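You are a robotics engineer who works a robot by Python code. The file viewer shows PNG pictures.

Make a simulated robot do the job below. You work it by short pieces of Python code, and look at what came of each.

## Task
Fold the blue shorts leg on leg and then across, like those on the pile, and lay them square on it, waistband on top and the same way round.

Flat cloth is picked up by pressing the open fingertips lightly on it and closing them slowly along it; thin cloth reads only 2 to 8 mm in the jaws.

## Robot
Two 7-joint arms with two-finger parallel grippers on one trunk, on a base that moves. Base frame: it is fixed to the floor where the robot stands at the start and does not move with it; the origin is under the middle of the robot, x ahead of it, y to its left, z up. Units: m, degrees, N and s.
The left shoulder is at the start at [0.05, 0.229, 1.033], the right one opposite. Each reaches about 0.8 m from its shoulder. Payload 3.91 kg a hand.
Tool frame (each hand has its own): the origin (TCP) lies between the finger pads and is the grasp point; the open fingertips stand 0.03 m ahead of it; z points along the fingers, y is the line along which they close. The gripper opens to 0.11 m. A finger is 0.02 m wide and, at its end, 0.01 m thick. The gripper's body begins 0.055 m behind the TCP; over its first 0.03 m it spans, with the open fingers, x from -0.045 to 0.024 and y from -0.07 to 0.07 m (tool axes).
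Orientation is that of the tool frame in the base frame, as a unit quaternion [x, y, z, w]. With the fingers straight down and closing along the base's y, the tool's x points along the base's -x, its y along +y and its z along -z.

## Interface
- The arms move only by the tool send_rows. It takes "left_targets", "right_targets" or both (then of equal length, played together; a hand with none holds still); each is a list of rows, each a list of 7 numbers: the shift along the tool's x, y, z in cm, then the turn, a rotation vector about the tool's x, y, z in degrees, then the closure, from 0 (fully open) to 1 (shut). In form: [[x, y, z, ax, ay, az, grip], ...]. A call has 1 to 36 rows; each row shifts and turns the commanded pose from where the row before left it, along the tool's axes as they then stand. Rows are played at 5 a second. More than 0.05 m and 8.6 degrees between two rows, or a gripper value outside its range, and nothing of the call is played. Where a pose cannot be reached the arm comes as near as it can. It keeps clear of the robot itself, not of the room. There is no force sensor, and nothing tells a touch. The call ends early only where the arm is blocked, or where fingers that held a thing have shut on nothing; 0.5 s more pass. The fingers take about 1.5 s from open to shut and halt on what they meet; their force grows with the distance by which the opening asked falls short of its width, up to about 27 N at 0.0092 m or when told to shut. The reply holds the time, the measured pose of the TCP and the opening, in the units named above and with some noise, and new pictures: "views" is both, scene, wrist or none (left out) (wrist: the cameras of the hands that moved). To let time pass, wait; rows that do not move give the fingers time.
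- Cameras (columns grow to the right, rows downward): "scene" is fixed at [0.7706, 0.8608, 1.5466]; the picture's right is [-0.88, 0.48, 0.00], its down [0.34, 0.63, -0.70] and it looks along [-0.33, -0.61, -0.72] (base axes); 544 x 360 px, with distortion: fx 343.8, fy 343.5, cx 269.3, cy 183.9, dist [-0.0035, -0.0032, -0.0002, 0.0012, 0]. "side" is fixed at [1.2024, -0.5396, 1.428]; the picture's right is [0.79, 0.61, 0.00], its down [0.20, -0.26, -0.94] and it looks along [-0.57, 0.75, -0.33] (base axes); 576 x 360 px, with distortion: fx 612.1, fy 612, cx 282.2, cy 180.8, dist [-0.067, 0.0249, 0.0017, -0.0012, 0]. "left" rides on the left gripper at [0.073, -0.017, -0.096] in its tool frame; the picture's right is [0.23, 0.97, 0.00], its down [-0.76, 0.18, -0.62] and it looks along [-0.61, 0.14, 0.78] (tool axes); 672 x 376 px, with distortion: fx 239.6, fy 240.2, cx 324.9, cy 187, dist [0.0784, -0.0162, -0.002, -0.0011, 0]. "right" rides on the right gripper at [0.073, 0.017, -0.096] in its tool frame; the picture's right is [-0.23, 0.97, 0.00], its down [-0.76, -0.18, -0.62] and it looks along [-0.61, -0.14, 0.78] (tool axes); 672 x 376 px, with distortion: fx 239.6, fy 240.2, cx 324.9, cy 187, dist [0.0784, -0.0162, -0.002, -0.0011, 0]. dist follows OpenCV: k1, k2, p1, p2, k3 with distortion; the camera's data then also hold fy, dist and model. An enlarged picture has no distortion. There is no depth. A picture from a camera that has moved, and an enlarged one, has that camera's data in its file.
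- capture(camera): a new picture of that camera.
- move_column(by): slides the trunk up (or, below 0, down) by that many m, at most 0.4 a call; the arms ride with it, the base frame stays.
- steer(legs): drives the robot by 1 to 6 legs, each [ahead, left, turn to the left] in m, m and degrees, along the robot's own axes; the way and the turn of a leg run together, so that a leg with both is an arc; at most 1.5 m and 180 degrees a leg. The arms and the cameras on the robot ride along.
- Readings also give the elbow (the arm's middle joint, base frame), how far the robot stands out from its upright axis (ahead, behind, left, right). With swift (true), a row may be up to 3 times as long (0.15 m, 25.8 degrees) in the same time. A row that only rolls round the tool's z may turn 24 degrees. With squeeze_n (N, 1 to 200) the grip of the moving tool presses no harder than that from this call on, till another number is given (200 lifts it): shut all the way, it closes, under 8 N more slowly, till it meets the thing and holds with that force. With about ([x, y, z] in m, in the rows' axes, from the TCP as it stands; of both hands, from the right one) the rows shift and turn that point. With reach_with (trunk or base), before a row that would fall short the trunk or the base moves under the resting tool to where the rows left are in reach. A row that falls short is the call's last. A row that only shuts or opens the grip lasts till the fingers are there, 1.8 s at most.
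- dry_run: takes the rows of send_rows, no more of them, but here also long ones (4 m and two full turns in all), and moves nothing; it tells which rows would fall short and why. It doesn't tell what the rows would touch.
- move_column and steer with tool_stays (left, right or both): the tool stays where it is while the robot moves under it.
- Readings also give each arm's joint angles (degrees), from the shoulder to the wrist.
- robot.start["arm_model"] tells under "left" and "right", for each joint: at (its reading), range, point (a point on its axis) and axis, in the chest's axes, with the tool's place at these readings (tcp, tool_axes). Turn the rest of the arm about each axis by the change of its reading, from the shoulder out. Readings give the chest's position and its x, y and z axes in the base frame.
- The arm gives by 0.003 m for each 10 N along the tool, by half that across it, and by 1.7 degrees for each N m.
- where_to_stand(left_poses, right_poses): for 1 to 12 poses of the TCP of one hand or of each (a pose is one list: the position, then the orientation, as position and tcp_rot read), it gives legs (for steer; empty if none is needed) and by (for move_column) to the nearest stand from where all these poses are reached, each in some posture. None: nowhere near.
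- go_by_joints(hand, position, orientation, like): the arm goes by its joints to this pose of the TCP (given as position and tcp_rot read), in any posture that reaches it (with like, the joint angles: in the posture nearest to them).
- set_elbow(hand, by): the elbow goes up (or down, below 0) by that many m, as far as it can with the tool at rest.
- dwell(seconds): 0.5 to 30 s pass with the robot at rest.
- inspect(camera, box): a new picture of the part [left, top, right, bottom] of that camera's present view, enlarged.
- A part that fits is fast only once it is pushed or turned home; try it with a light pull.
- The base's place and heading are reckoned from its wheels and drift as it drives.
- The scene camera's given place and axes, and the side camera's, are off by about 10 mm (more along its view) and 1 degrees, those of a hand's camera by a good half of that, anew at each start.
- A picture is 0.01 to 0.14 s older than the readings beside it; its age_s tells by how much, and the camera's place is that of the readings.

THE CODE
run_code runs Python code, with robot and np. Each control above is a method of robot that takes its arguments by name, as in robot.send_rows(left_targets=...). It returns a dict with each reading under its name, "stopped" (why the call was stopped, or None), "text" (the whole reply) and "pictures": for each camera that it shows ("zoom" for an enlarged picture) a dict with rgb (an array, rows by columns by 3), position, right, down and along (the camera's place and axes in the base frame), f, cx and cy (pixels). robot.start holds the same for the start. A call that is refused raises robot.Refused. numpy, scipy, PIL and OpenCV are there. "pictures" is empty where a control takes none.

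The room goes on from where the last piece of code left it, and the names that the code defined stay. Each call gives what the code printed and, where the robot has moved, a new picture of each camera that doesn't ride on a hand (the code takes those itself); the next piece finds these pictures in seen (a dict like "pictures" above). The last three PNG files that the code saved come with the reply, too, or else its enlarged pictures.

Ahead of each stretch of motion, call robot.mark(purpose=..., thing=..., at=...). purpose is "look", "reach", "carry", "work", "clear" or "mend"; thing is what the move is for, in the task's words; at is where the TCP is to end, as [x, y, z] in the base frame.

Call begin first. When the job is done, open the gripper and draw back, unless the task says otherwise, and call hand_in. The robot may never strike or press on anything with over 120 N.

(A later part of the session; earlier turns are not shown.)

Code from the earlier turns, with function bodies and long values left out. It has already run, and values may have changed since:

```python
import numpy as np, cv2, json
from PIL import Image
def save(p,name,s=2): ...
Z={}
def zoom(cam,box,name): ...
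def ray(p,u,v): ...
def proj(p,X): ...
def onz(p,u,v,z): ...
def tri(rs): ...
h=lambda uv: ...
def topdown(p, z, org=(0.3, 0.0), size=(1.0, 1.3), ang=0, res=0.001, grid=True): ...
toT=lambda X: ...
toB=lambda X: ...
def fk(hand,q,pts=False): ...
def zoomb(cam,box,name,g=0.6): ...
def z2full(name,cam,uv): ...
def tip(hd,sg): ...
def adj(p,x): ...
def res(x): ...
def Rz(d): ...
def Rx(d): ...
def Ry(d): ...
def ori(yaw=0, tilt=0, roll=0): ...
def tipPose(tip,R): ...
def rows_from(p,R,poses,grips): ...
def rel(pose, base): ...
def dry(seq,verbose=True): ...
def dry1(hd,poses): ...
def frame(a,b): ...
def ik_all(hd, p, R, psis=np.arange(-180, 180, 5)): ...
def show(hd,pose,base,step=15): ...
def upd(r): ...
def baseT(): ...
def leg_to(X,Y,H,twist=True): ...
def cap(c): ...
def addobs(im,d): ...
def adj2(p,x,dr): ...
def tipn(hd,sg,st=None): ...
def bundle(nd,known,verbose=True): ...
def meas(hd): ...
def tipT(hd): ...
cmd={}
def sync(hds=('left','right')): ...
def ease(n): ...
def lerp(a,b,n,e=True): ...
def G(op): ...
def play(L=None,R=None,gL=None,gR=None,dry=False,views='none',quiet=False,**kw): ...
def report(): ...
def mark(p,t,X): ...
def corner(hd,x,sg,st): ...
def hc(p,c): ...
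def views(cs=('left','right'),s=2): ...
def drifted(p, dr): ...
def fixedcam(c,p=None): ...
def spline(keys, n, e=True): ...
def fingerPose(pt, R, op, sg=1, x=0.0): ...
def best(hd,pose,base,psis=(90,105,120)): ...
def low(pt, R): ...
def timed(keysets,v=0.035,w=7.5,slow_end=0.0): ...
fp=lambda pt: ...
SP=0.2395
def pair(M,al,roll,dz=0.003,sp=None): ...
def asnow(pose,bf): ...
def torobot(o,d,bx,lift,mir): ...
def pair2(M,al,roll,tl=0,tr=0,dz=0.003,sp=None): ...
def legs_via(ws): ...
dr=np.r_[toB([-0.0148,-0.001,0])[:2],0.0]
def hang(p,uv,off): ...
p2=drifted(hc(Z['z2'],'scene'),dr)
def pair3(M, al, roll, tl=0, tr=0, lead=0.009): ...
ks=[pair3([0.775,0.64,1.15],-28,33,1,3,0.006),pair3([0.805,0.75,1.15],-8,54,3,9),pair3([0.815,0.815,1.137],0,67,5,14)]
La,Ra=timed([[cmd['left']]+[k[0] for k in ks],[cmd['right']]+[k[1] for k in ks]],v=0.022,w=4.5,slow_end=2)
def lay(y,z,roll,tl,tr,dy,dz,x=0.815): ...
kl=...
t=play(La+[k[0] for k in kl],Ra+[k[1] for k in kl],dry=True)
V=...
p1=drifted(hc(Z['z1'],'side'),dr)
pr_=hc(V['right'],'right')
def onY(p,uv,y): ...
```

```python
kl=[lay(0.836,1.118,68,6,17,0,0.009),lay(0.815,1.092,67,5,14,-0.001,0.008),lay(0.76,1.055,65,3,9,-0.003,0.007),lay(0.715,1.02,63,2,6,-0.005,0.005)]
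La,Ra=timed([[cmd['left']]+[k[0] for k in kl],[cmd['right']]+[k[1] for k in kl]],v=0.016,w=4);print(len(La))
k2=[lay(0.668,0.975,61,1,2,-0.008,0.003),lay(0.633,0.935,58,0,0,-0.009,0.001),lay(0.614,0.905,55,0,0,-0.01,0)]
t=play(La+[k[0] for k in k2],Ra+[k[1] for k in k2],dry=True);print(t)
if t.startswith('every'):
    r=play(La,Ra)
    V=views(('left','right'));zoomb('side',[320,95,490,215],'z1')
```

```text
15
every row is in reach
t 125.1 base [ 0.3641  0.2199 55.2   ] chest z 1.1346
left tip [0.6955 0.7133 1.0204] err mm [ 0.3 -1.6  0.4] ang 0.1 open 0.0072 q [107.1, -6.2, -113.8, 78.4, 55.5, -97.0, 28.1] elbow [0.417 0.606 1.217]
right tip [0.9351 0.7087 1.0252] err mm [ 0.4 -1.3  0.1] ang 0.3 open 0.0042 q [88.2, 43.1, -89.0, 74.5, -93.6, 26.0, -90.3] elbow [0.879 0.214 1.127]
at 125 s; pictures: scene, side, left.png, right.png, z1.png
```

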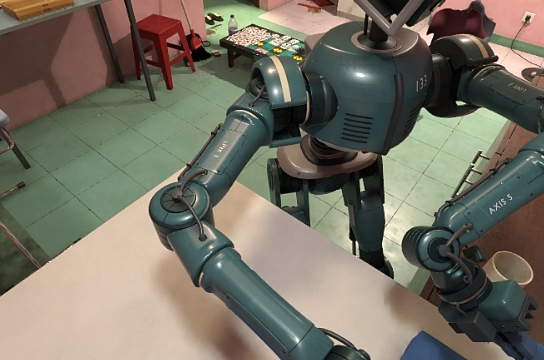

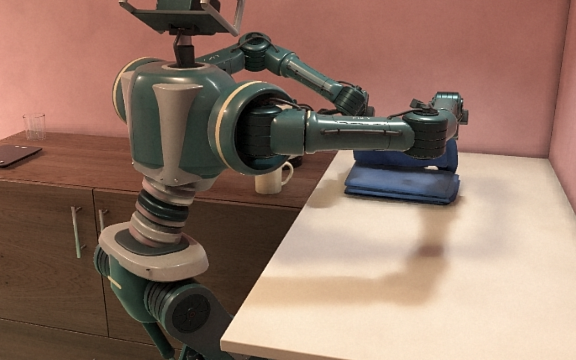

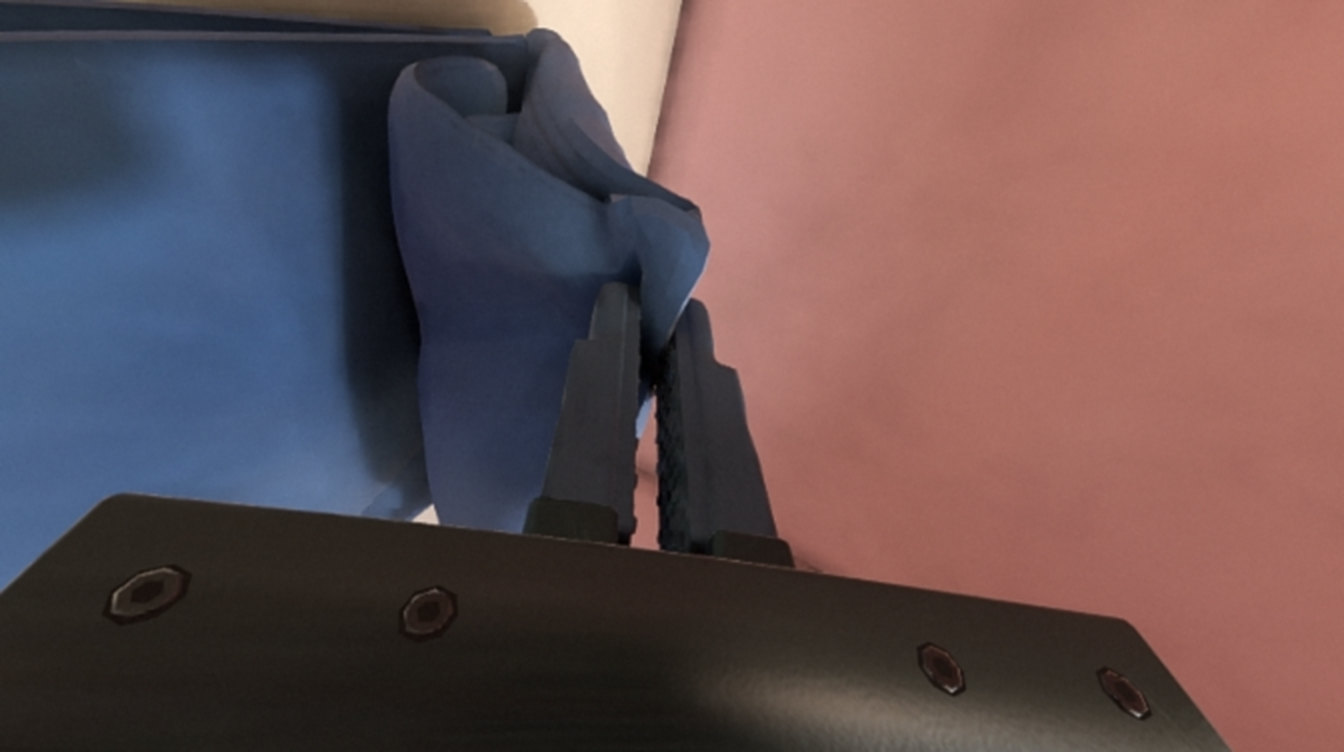

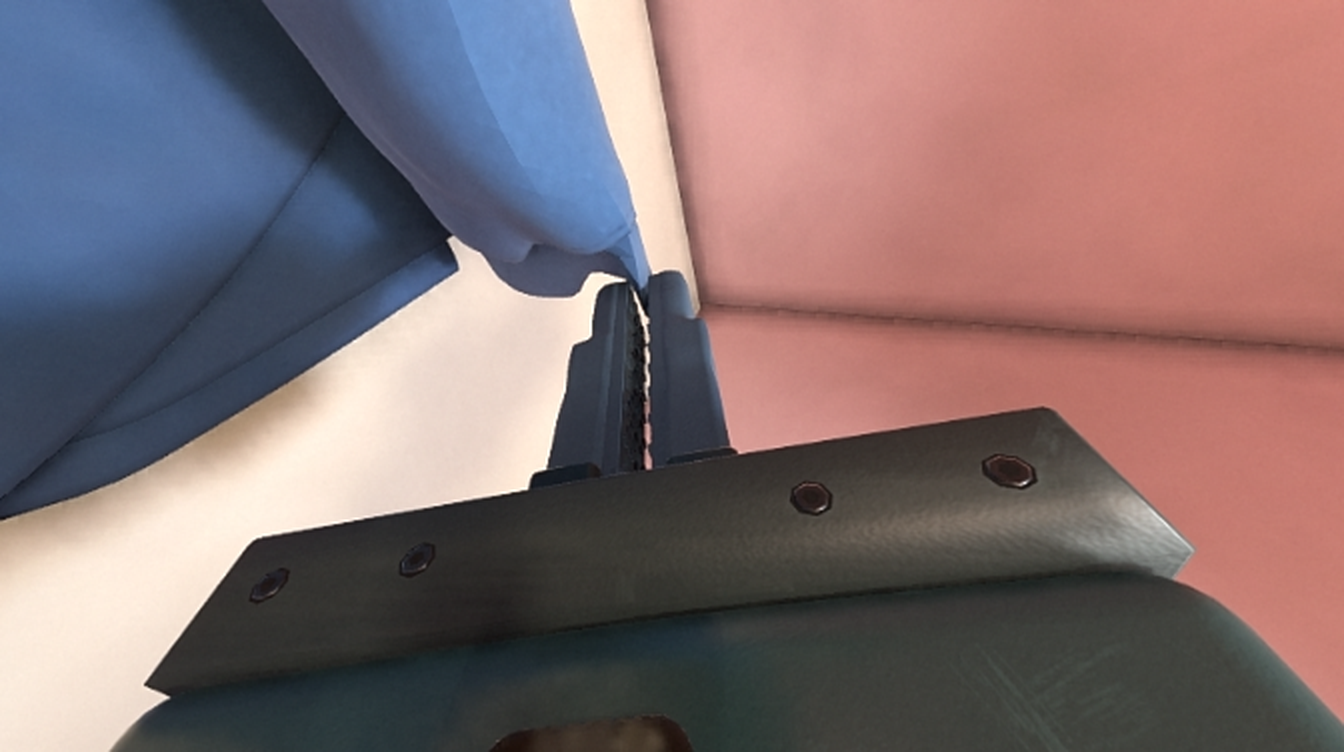

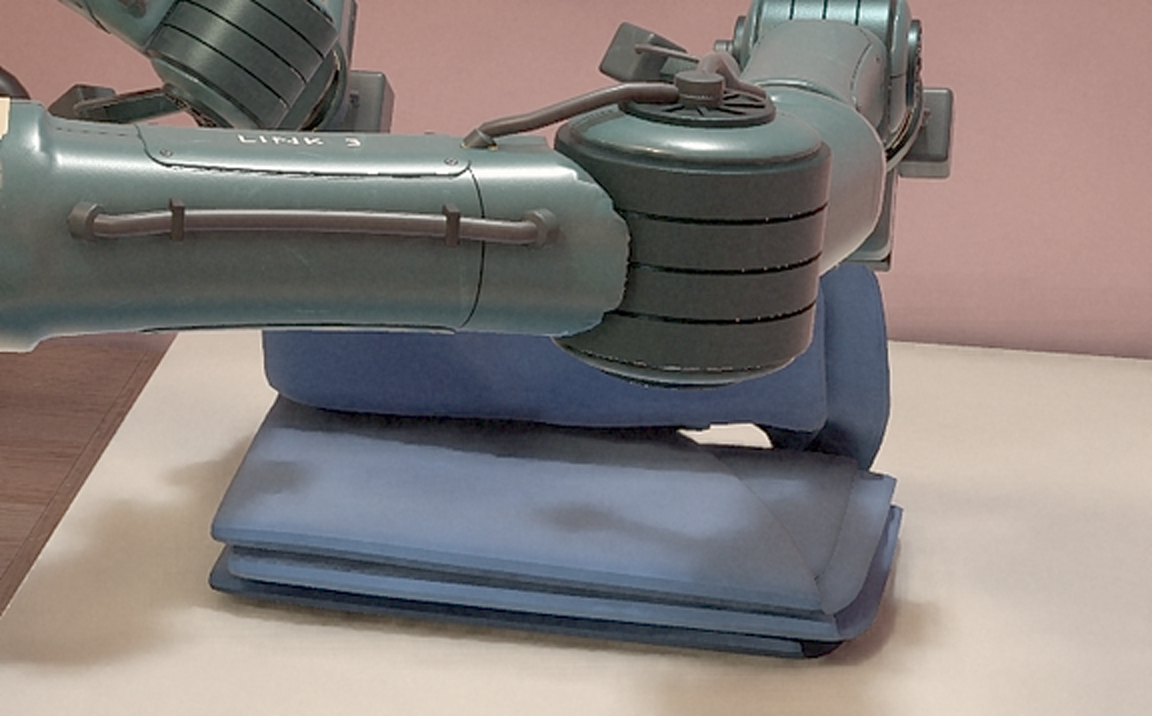

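```python
zoomb('left',[150,0,380,130],'z1',0.5);zoomb('right',[140,40,370,170],'z2',0.5)
pl=hc(V['left'],'left')
for nm,uv in [('hem end',(505,85)),('hem bend',(392,100)),('waist',(540,32)),('pile near edge',(300,40))]:print(nm,toT(onz(pl,*h(uv),0.885)))
```

```text
hem end [0.6841 0.8194 0.885 ]
hem bend [0.6877 0.7567 0.885 ]
waist [0.663  0.8434 0.885 ]
pile near edge [0.6704 0.7267 0.885 ]
at 125 s; pictures: z1.png, z2.png
```

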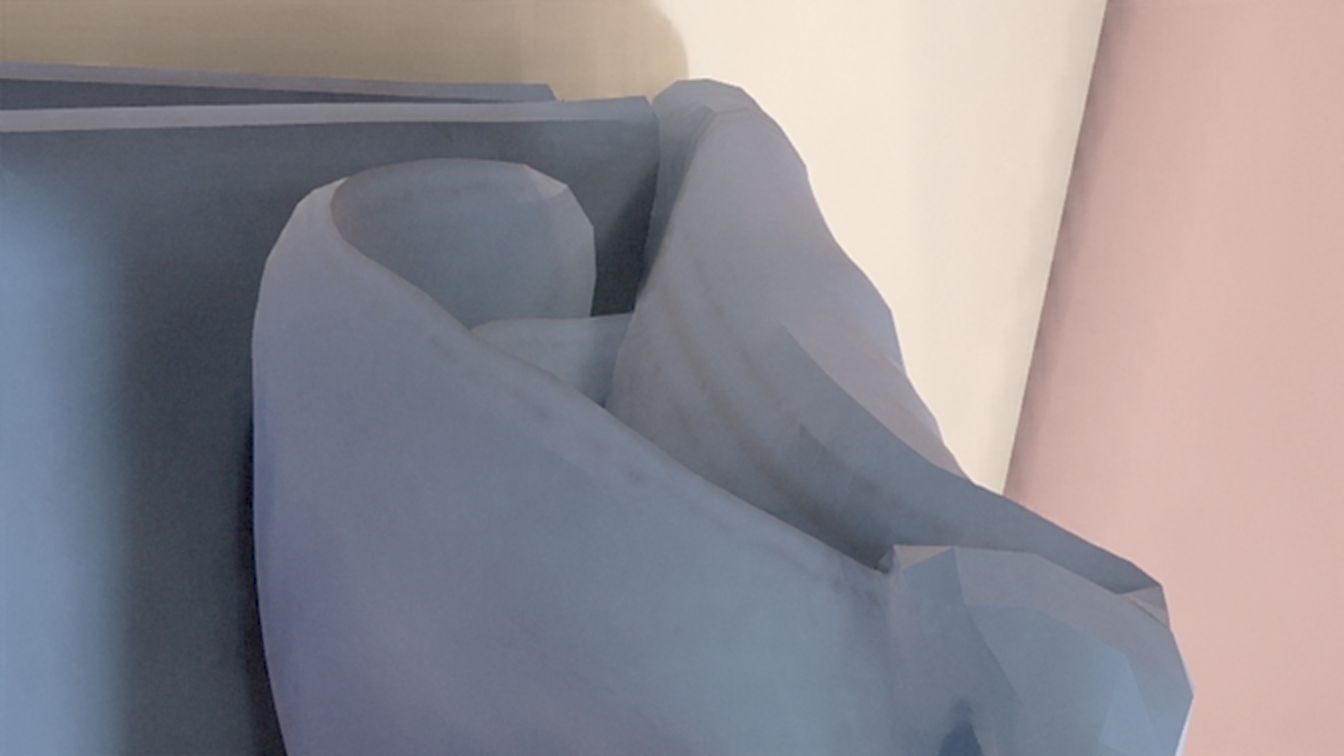

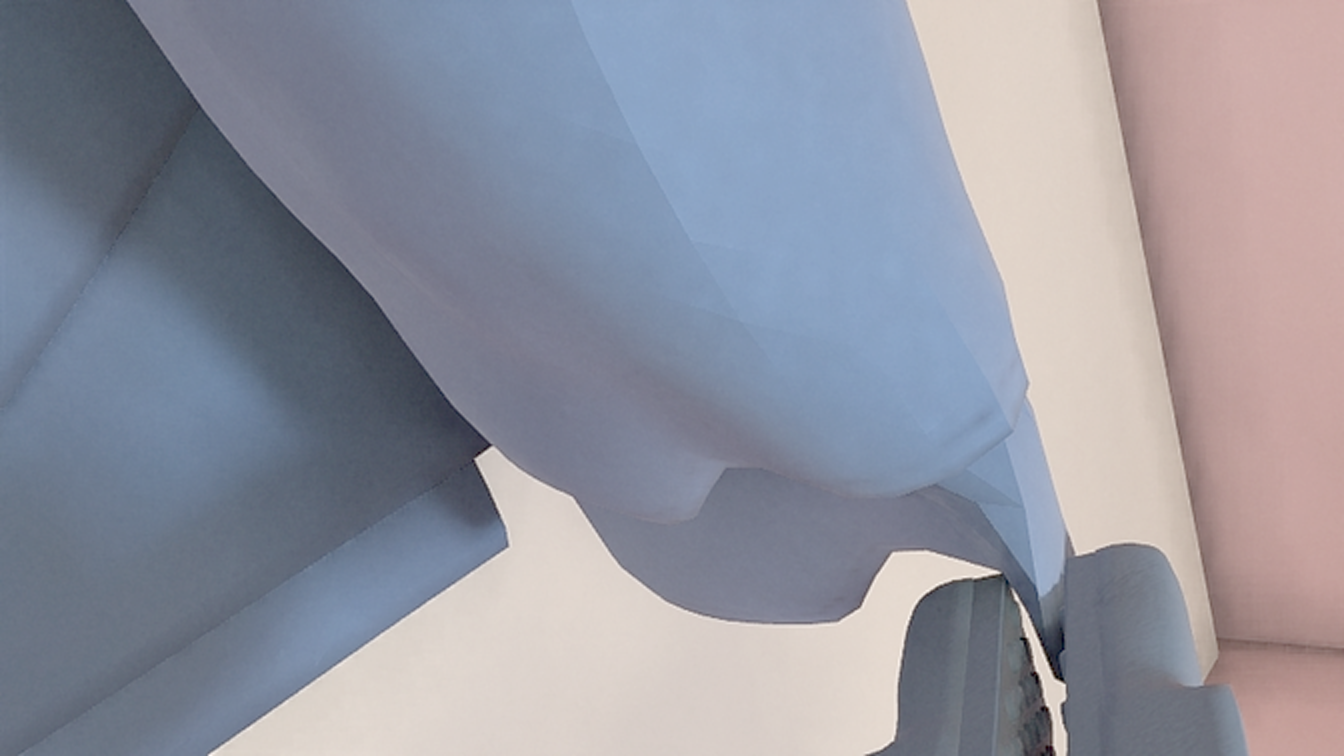

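```python
mark('carry','folded blue shorts onto the pile',[0.934,0.58,0.92])
k2=[lay(0.668,0.985,61,1,2,-0.008,0.003),lay(0.631,0.942,58,0,0,-0.009,0.001),lay(0.612,0.905,55,0,0,-0.01,0)]
La,Ra=timed([[cmd['left']]+[k[0] for k in k2],[cmd['right']]+[k[1] for k in k2]],v=0.014,w=4,slow_end=1);print(len(La))
r=play(La,Ra)
V=views(('left','right'));zoomb('side',[320,115,490,215],'z1')
```

```text
15
t 128.8 base [ 0.3641  0.2199 55.2   ] chest z 1.1325
left tip [0.696  0.6112 0.9054] err mm [ 0.7 -0.9  0.3] ang 0.4 open 0.0072 q [95.5, -16.7, -115.2, 77.1, 58.8, -101.1, 40.8] elbow [0.459 0.572 1.152]
right tip [0.9344 0.6013 0.9051] err mm [-0.3 -0.7  0.1] ang 0.2 open 0.0042 q [76.6, 57.9, -89.3, 85.9, -79.2, 25.1, -110.5] elbow [0.889 0.131 1.091]
at 130 s; pictures: scene, side, left.png, right.png, z1.png
```

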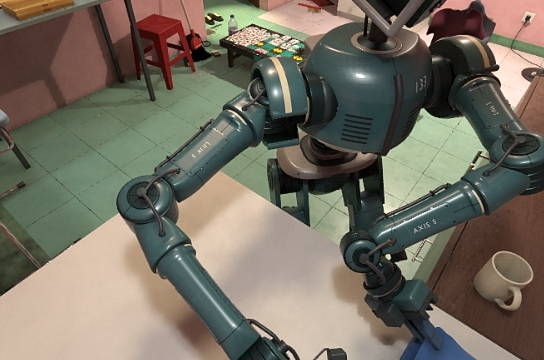

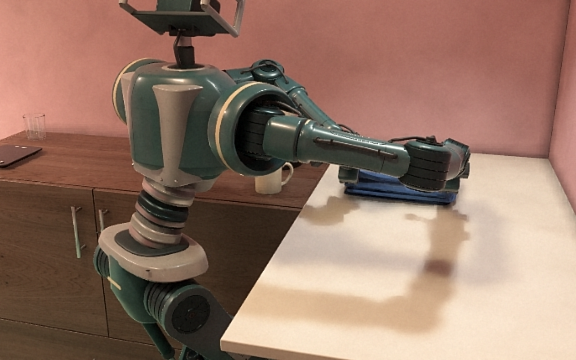

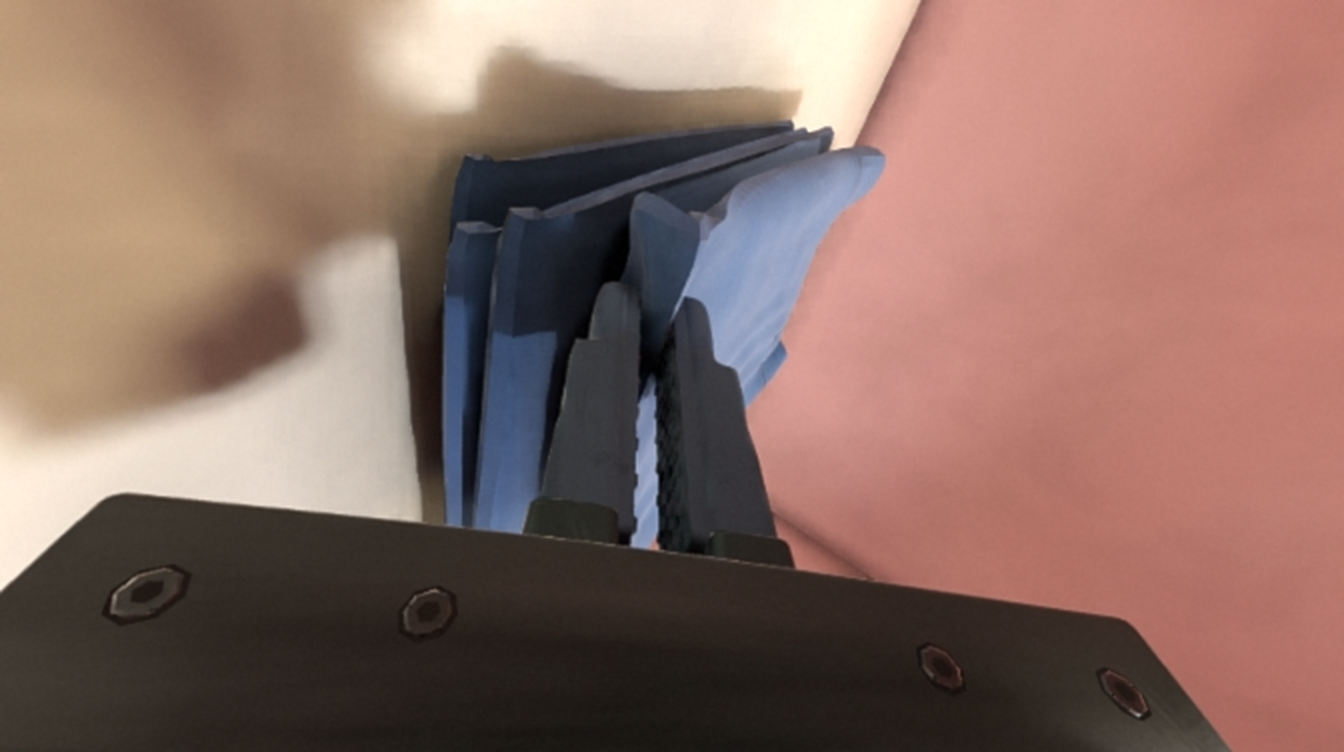

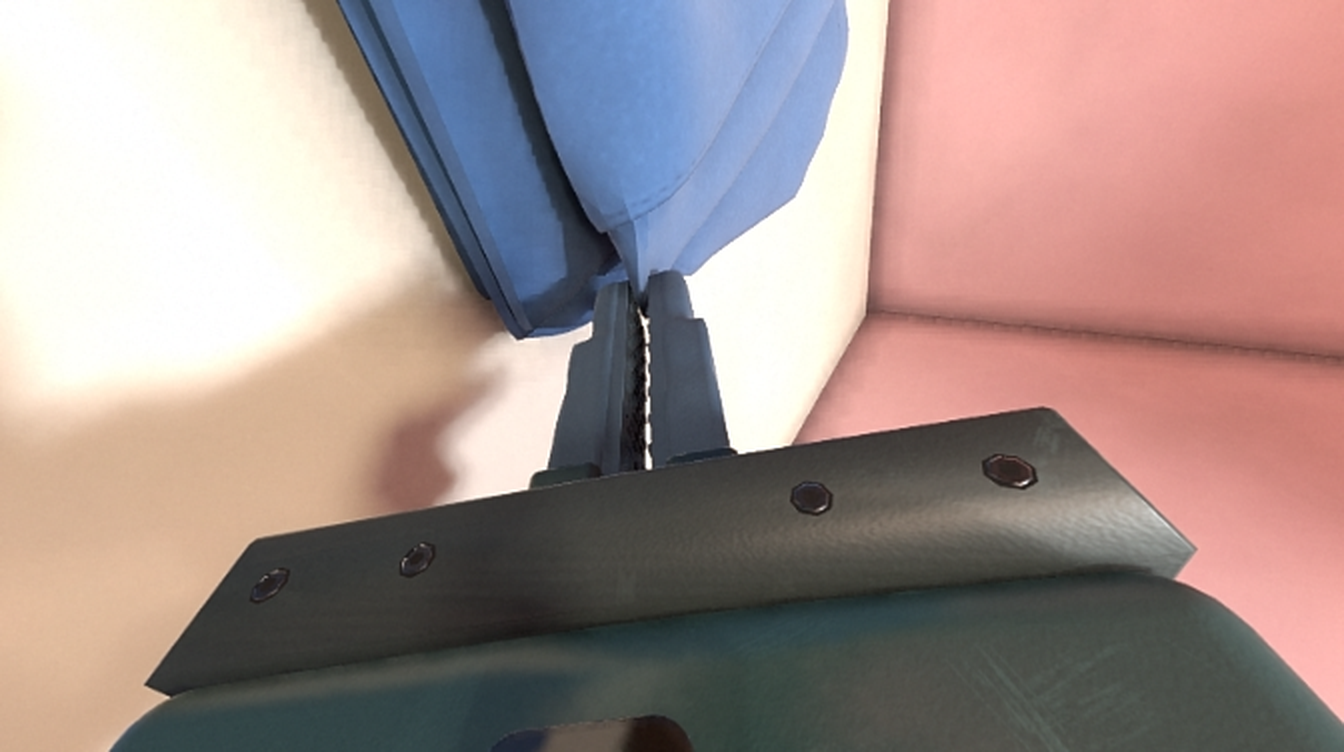

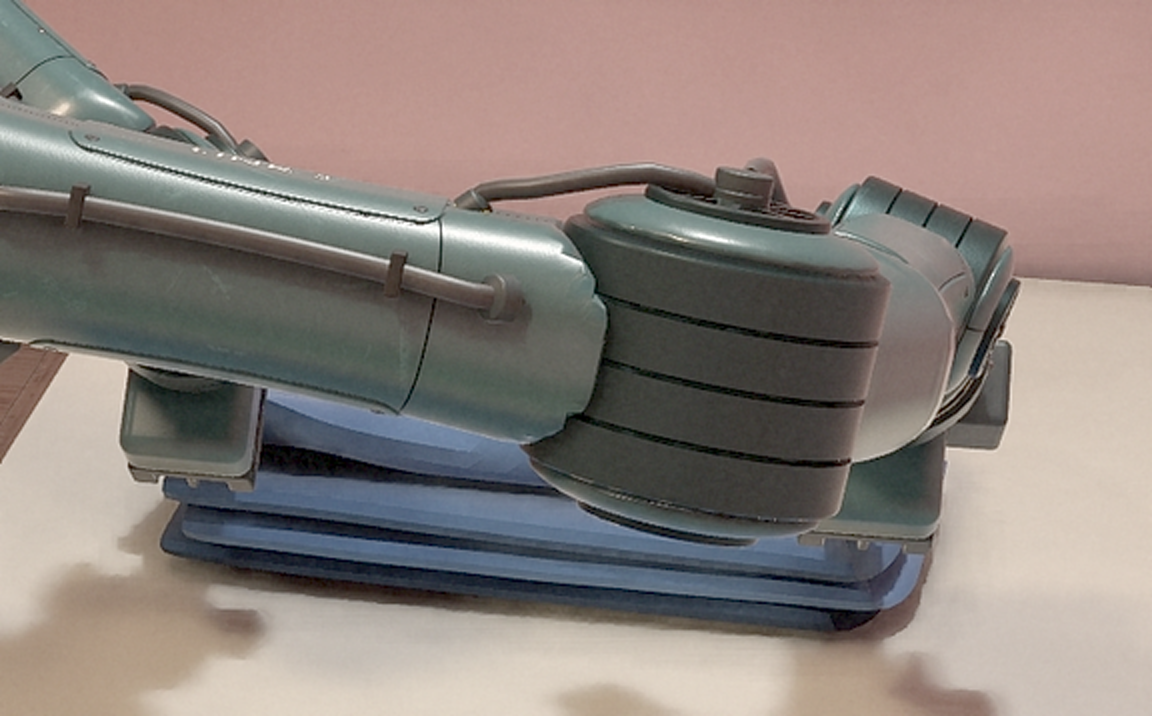

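```python
ka=[lay(0.606,0.902,65,0,0,-0.01,0)]
La,Ra=timed([[cmd['left']]+[k[0] for k in ka],[cmd['right']]+[k[1] for k in ka]],v=0.012,w=3.5)
ko=lay(0.606,0.904,65,0,0,-0.01,0)
kb=[lay(0.583,0.909,63,0,0,-0.008,0),lay(0.562,0.925,54,0,0,-0.006,0),lay(0.555,0.975,35,0,0,-0.005,0),lay(0.555,1.03,15,0,0,-0.005,0)]
Lb,Rb=timed([[ko[0]]+[k[0] for k in kb],[ko[1]]+[k[1] for k in kb]],v=0.022,w=6)
t=play(La+[ko[0]]+Lb,Ra+[ko[1]]+Rb,dry=True);print(t,len(La),len(Lb))
if t.startswith('every'):
    r=play(La,Ra,quiet=True)
    mark('clear','folded blue shorts on the pile',[0.934,0.55,1.06])
    r=play([ko[0],ko[0]]+Lb,[ko[1],ko[1]]+Rb,G(0.026),G(0.022))
    V=views(('left','right'));zoomb('side',[320,115,490,215],'z1')
```

```text
every row is in reach 5 12
t 136.5 base [ 0.3641  0.2199 55.1   ] chest z 1.1323
left tip [0.6956 0.5527 1.0308] err mm [ 0.4 -2.5  0.7] ang 0.5 open 0.0262 q [103.7, -6.1, -86.0, 73.6, 88.3, -102.8, 23.3] elbow [0.42  0.607 1.206]
right tip [0.9351 0.5476 1.03  ] err mm [ 0.5 -2.6 -0.1] ang 0.4 open 0.0224 q [103.2, 44.7, -91.4, 71.5, -80.7, 85.5, -99.6] elbow [0.878 0.201 1.186]
at 136 s; pictures: scene, side, left.png, right.png, z1.png
```

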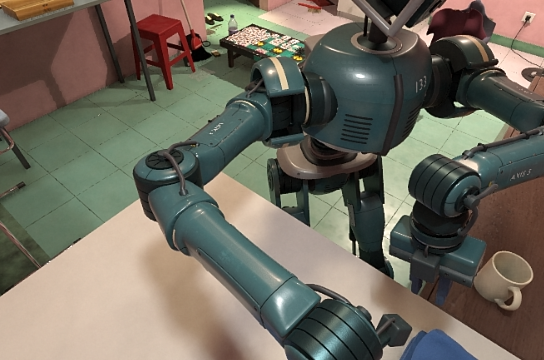

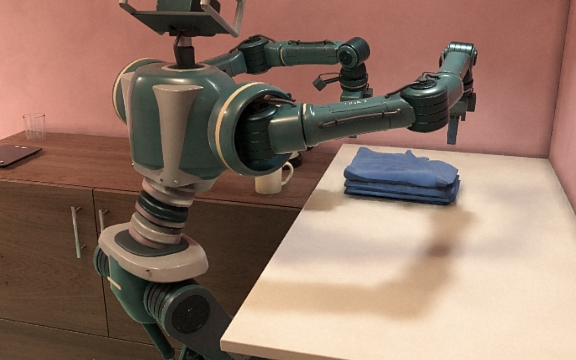

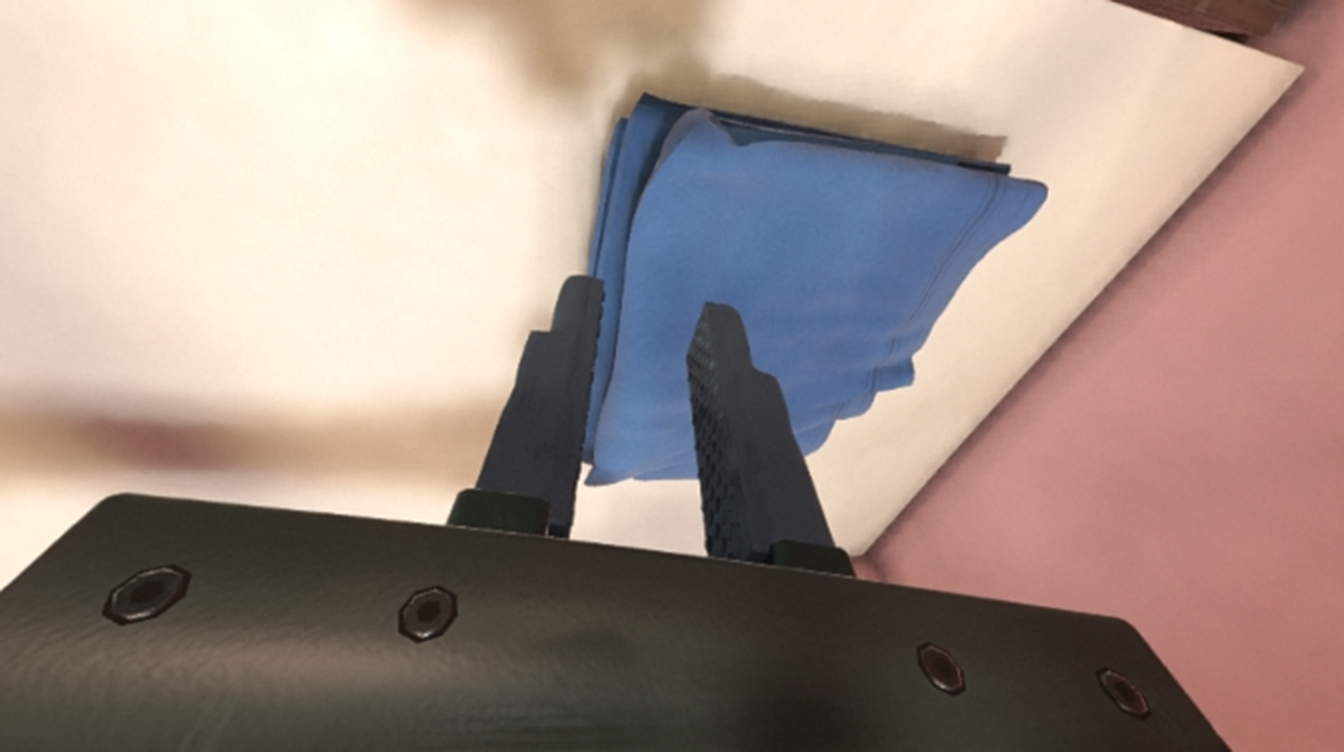

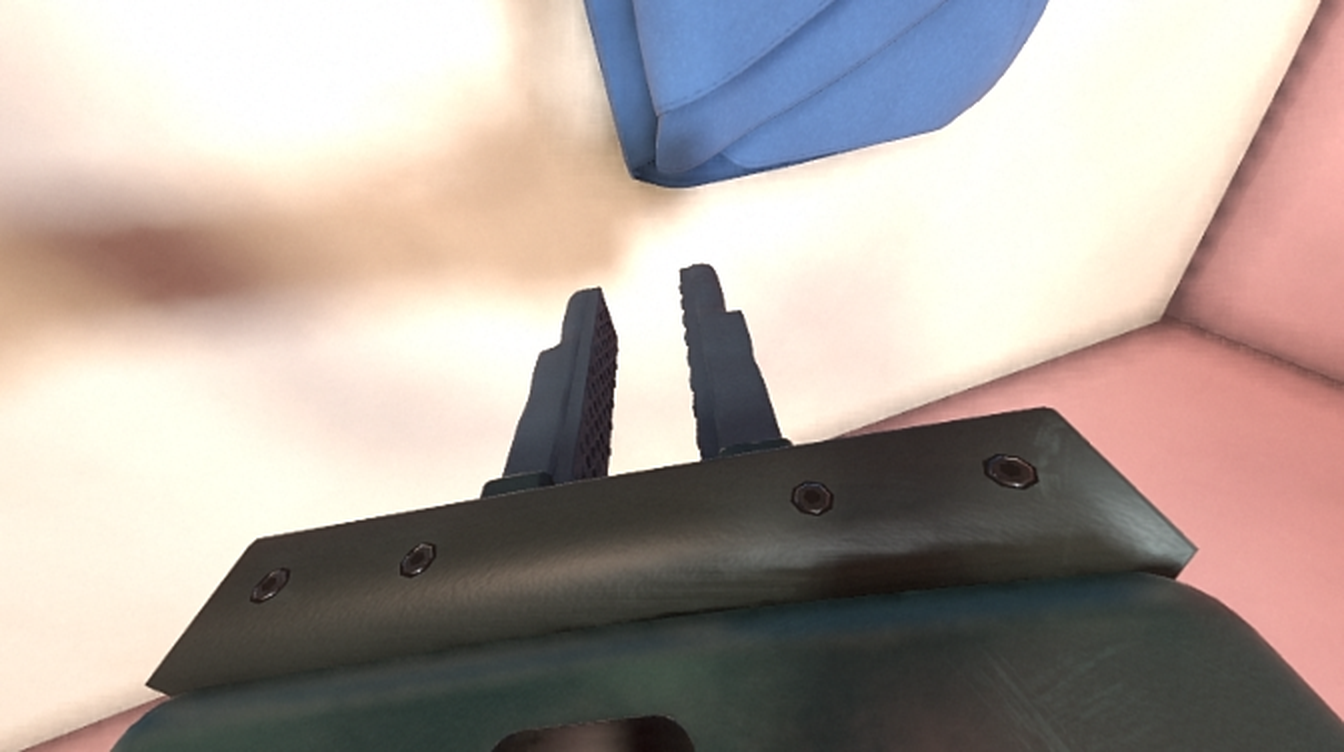

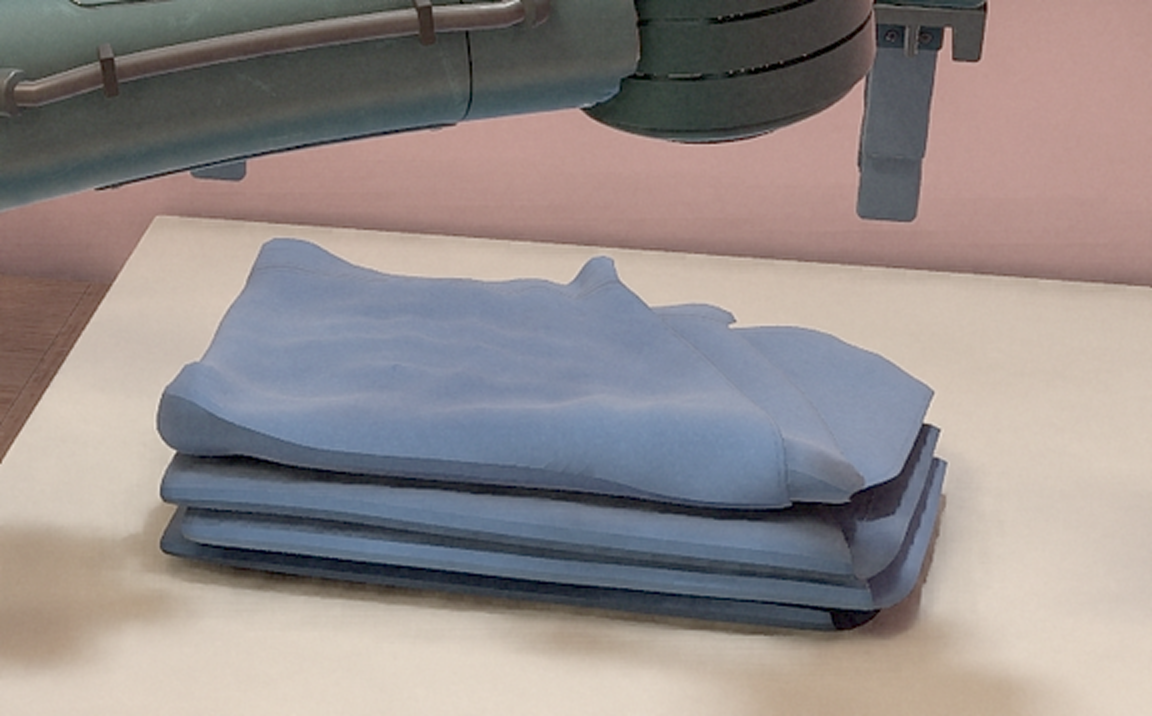

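```python
pl=hc(V['left'],'left');pr_=hc(V['right'],'right');p1=drifted(hc(Z['z1'],'side'),dr)
for nm,a,b_ in [('waist centre end',(280,240),(1044,186)),('outer waist corner',(603,258),(913,360)),('inner waist corner',(735,320),(870,405)),('fold far end',(862,485),(587,485)),('fold near end',(175,385),(700,110))]:
    X,e=tri([ray(p1,*h(a)),ray(pl,*h(b_))]);print(nm,toT(X),np.round(e,4))
for nm,a,b_ in [('inner hem corner',(934,392),(943,127)),('fold far end',(862,485),(662,172)),('outer fold end',(785,440),(660,112))]:
    X,e=tri([ray(p1,*h(a)),ray(pr_,*h(b_))]);print(nm,toT(X),np.round(e,4))
ims=[]
for p in(pl,pr_):
    im=topdown(p,0.898,org=(0.6,0.5),size=(0.42,0.42),ang=22,res=0.0007)
    ol=np.array([[0.667,0.578],[0.667,0.842],[0.852,0.842],[0.856,0.80],[0.875,0.777],[0.947,0.777],[0.94,0.58]])
    cv2.polylines(im,[np.c_[(0.92-ol[:,1])/0.0007,(1.02-ol[:,0])/0.0007].astype(np.int32)],True,(255,0,0),1);ims.append(im)
Image.fromarray(np.hstack(ims)).save('a.png')
zoomb('left',[280,30,540,260],'z2',0.7);zoomb('side',[385,135,470,195],'z3',0.7)
```

```text
waist centre end [0.6713 0.8369 0.9067] [0.0058 0.0058]
outer waist corner [0.8124 0.8503 0.9008] [0.0096 0.0096]
inner waist corner [0.8749 0.8603 0.8791] [0.0034 0.0034]
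fold far end [0.9354 0.5951 0.9008] [0.0005 0.0005]
fold near end [0.6659 0.6017 0.9143] [0.0044 0.0044]
inner hem corner [0.9629 0.7727 0.8844] [0.0006 0.0006]
fold far end [0.935  0.5918 0.9022] [0.0007 0.0007]
outer fold end [0.9056 0.5917 0.9177] [0.0004 0.0004]
at 136 s; pictures: a.png, z2.png, z3.png
```

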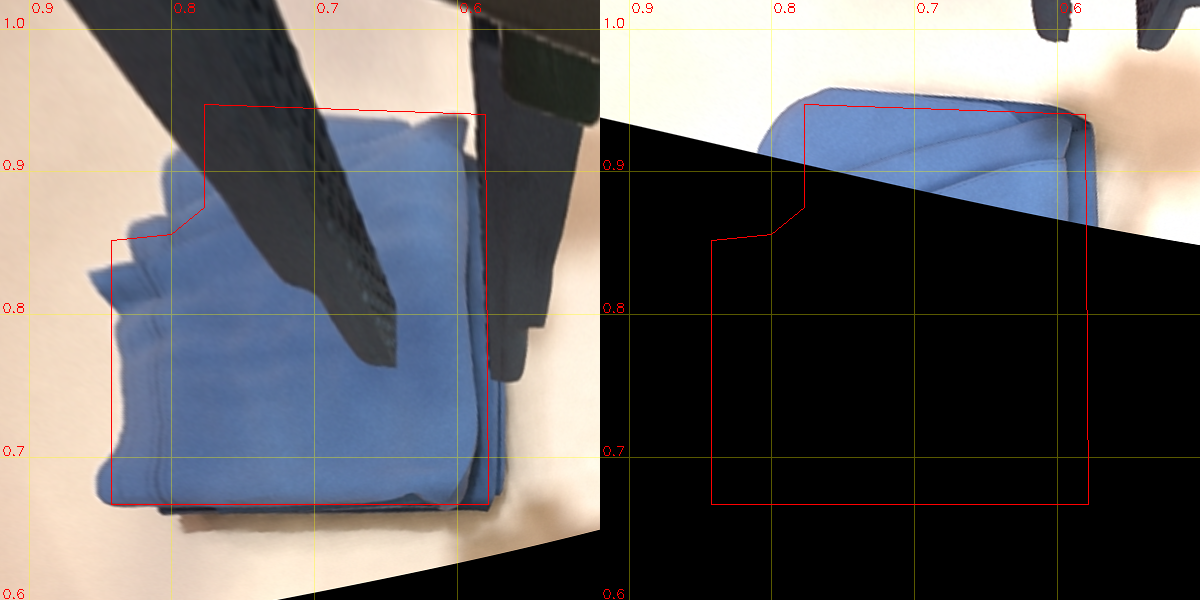

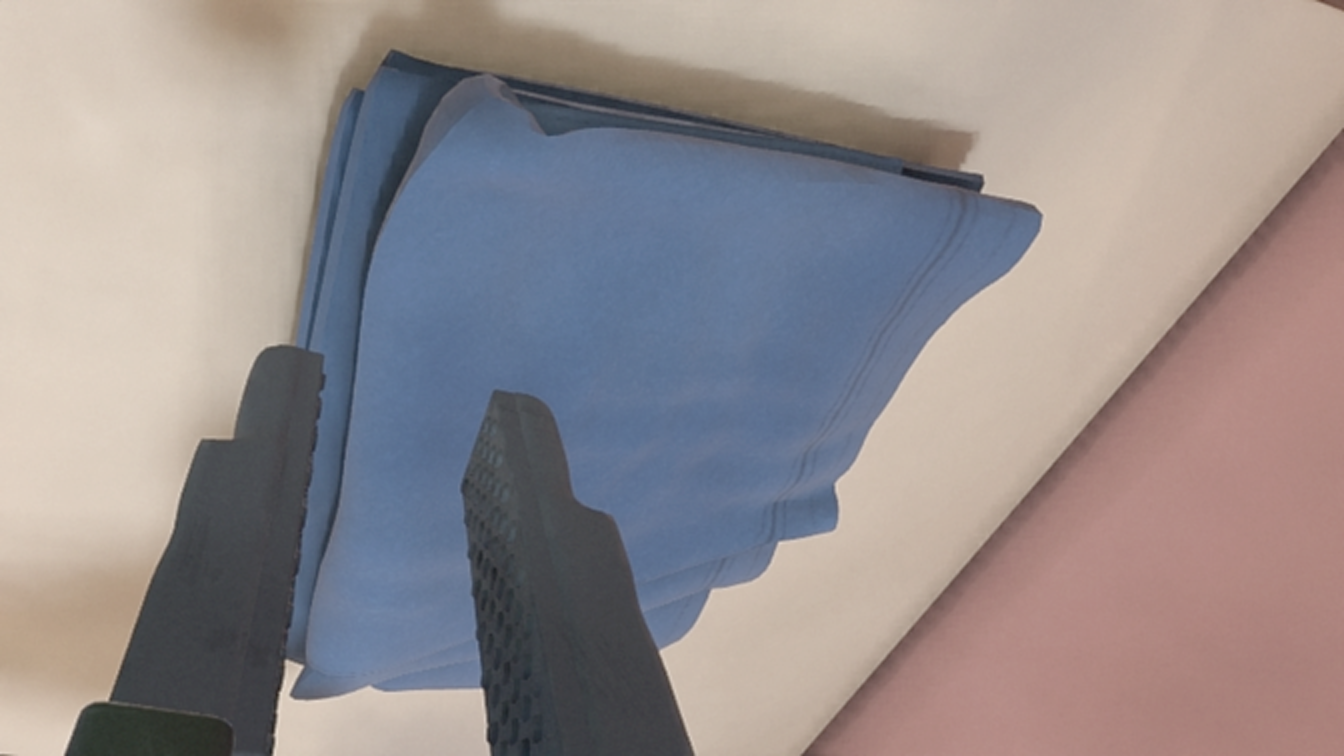

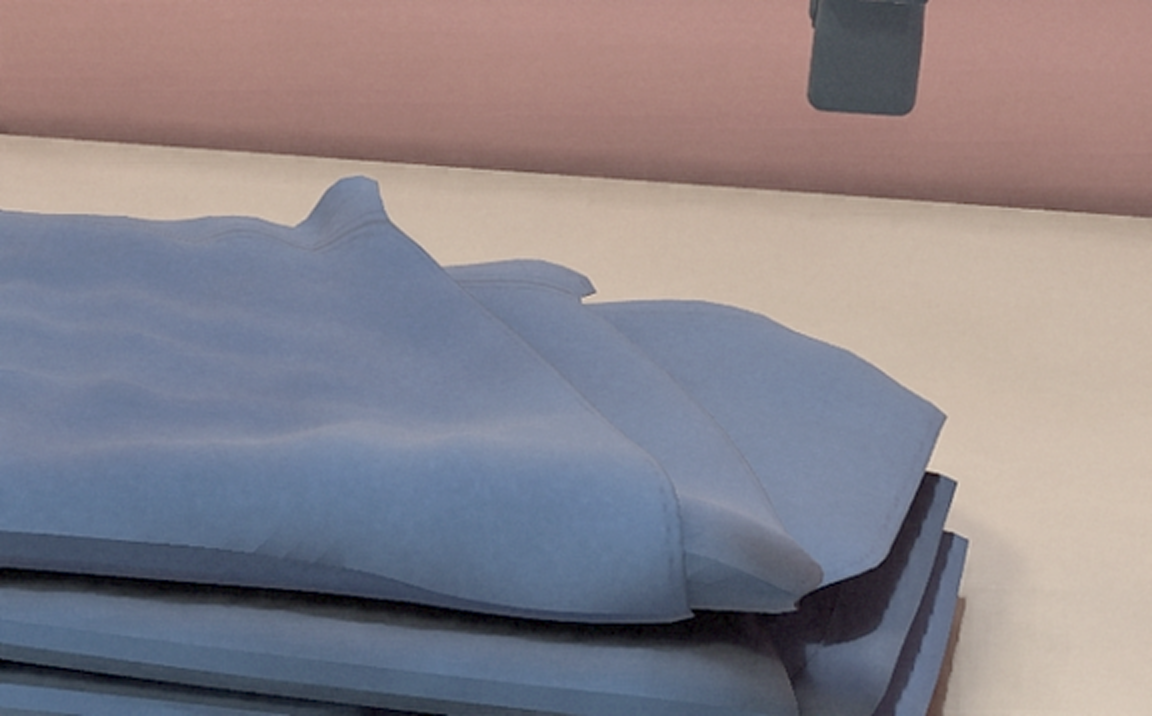

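```python
p2=hc(Z['z2'],'left');p3=drifted(hc(Z['z3'],'side'),dr)
for nm,a,b_ in [('outer band seam end',(386,217),(778,541)),('outer band top corner',(378,182),(836,530)),('inner band seam end',(581,302),(712,588)),('inner band corner',(597,291),(760,580))]:
    X,e=tri([ray(p3,*h(a)),ray(p2,*h(b_))]);print(nm,toT(X),np.round(e,4))
zoomb('left',[405,165,475,230],'z4',0.7)
zoomb('right',[290,0,540,110],'z5',0.7)
zoomb('side',[335,135,420,195],'z6',0.7)
```

```text
outer band seam end [0.8273 0.8111 0.9108] [0.0006 0.0006]
outer band top corner [0.8225 0.8465 0.9088] [0.0011 0.0011]
inner band seam end [0.8755 0.811  0.8934] [0.0002 0.0002]
inner band corner [0.8782 0.8511 0.8847] [0.0002 0.0002]
at 136 s; pictures: z4.png, z5.png, z6.png
```

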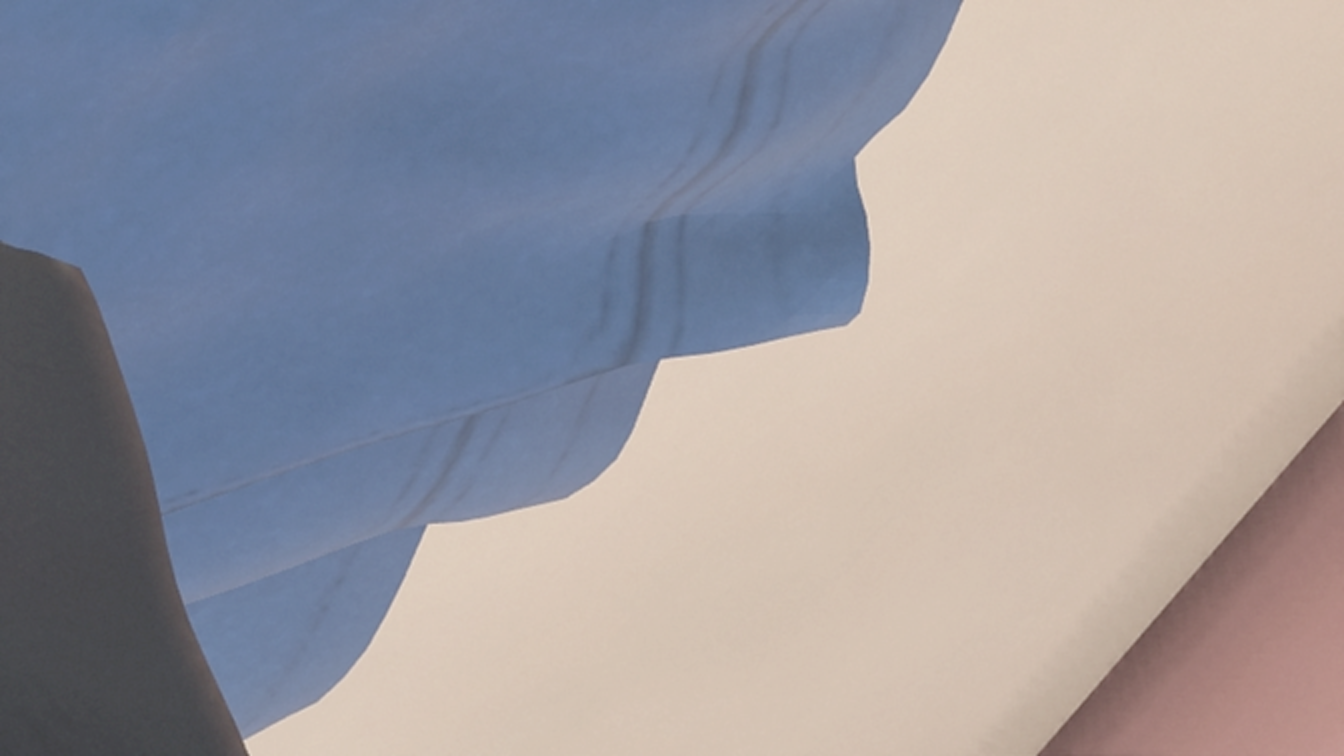

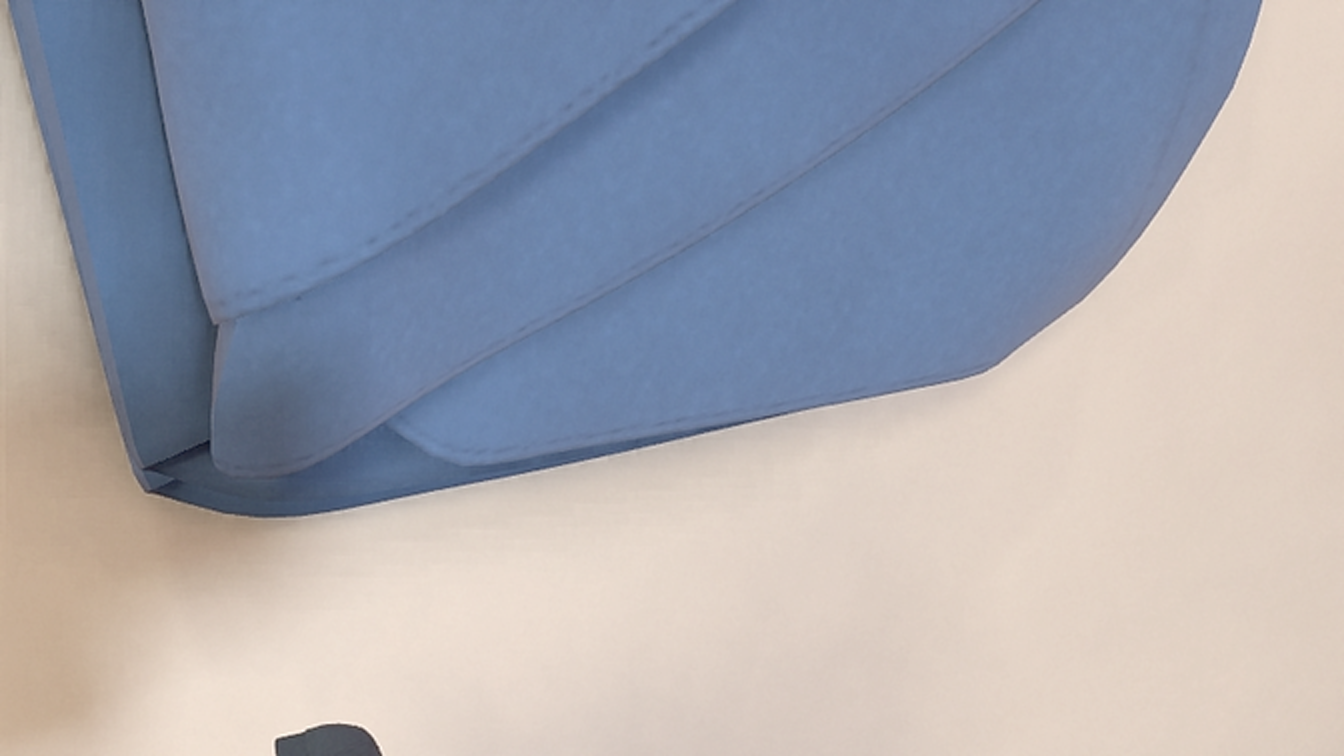

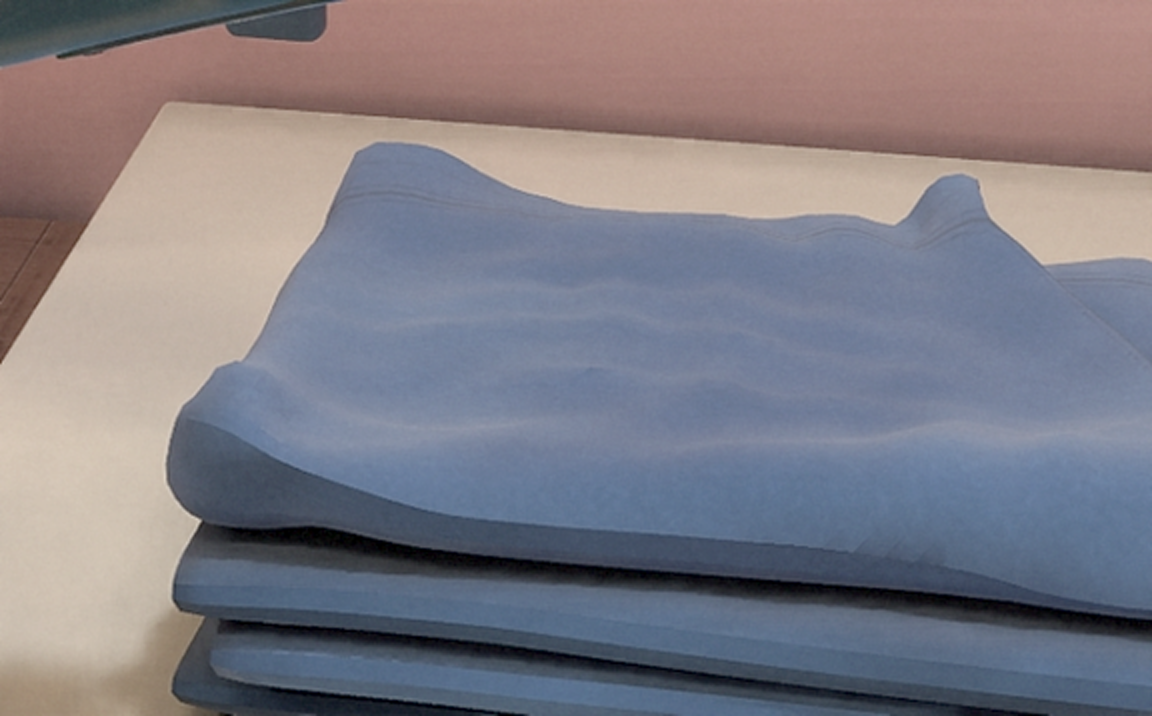

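```python
Rc=ori(-96,-50)
print(Rc.round(2))
b=baseT();bb=(b[0],b[1],b[2],0.10)
for t_ in([0.81,0.83,0.905],[0.853,0.83,0.905],[0.81,0.825,0.945]):print(best('right',tipPose(t_,Rc),bb,(60,90,120)))
kR=[cmd['right'],tipPose([0.91,0.62,1.025],ori(-30,-10,18)),tipPose([0.85,0.75,0.99],ori(-72,-36,10)),tipPose([0.812,0.822,0.94],Rc)]
kL=[cmd['left'],tipPose([0.62,0.56,1.05],ori(0,10,13)),tipPose([0.56,0.57,1.06],ori(0,18,10)),tipPose([0.545,0.575,1.06],ori(0,20,10))]
La,Ra=timed([kL,kR],v=0.035,w=7.5);n=len(La);print(n)
gL=[G(o) for o in np.minimum(0.11,np.linspace(0.03,0.15,n))];gR=[G(o) for o in np.minimum(0.038,np.linspace(0.026,0.06,n))]
ex=[tipPose([0.812,0.83,0.903],Rc),tipPose([0.853,0.83,0.906],Rc)]
t=play(La+[La[-1]]*2,Ra+ex,gL+gL[-2:],gR+gR[-2:],dry=True);print(t)
if t.startswith('every'):
    mark('mend','blue shorts, pull the waistband corners even',[0.812,0.81,0.925])
    r=play(La,Ra,gL,gR)
    V=views(('right','left'));zoomb('side',[340,105,490,205],'z1')
```

```text
[[ 0.07  0.99  0.08]
 [ 0.64 -0.1   0.76]
 [ 0.77  0.   -0.64]]
d=0.580 60:[71, 6, -63, 45, -125, 43, 6] | 90:[82, 9, -92, 45, -104, 33, 13] | 120:[93, 6, -121, 45, -76, 21, 13]
d=0.597 60:[74, 5, -62, 33, -115, 40, -8] | 90:[82, 7, -91, 33, -88, 32, -5] | 120:[90, 5, -121, 33, -54, 24, -11]
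d=0.570 60:[74, 9, -62, 50, -126, 48, 8] | 90:[86, 11, -91, 50, -104, 37, 16] | 120:[98, 8, -121, 50, -77, 24, 16]
17
every row is in reach
t 140.4 base [ 0.3641  0.2199 55.2   ] chest z 1.1317
left tip [0.5458 0.5731 1.0608] err mm [ 0.9 -2.   0.8] ang 0.4 open 0.11 q [100.4, 33.4, -73.2, 122.4, 90.0, -93.4, 33.2] elbow [0.231 0.699 1.186]
right tip [0.8119 0.821  0.9413] err mm [ 0.1 -1.2  1.1] ang 0.6 open 0.0362 q [88.1, 12.7, -97.5, 52.0, -100.1, 33.4, 17.5] elbow [0.797 0.354 1.119]
at 140 s; pictures: scene, side, right.png, left.png, z1.png
```

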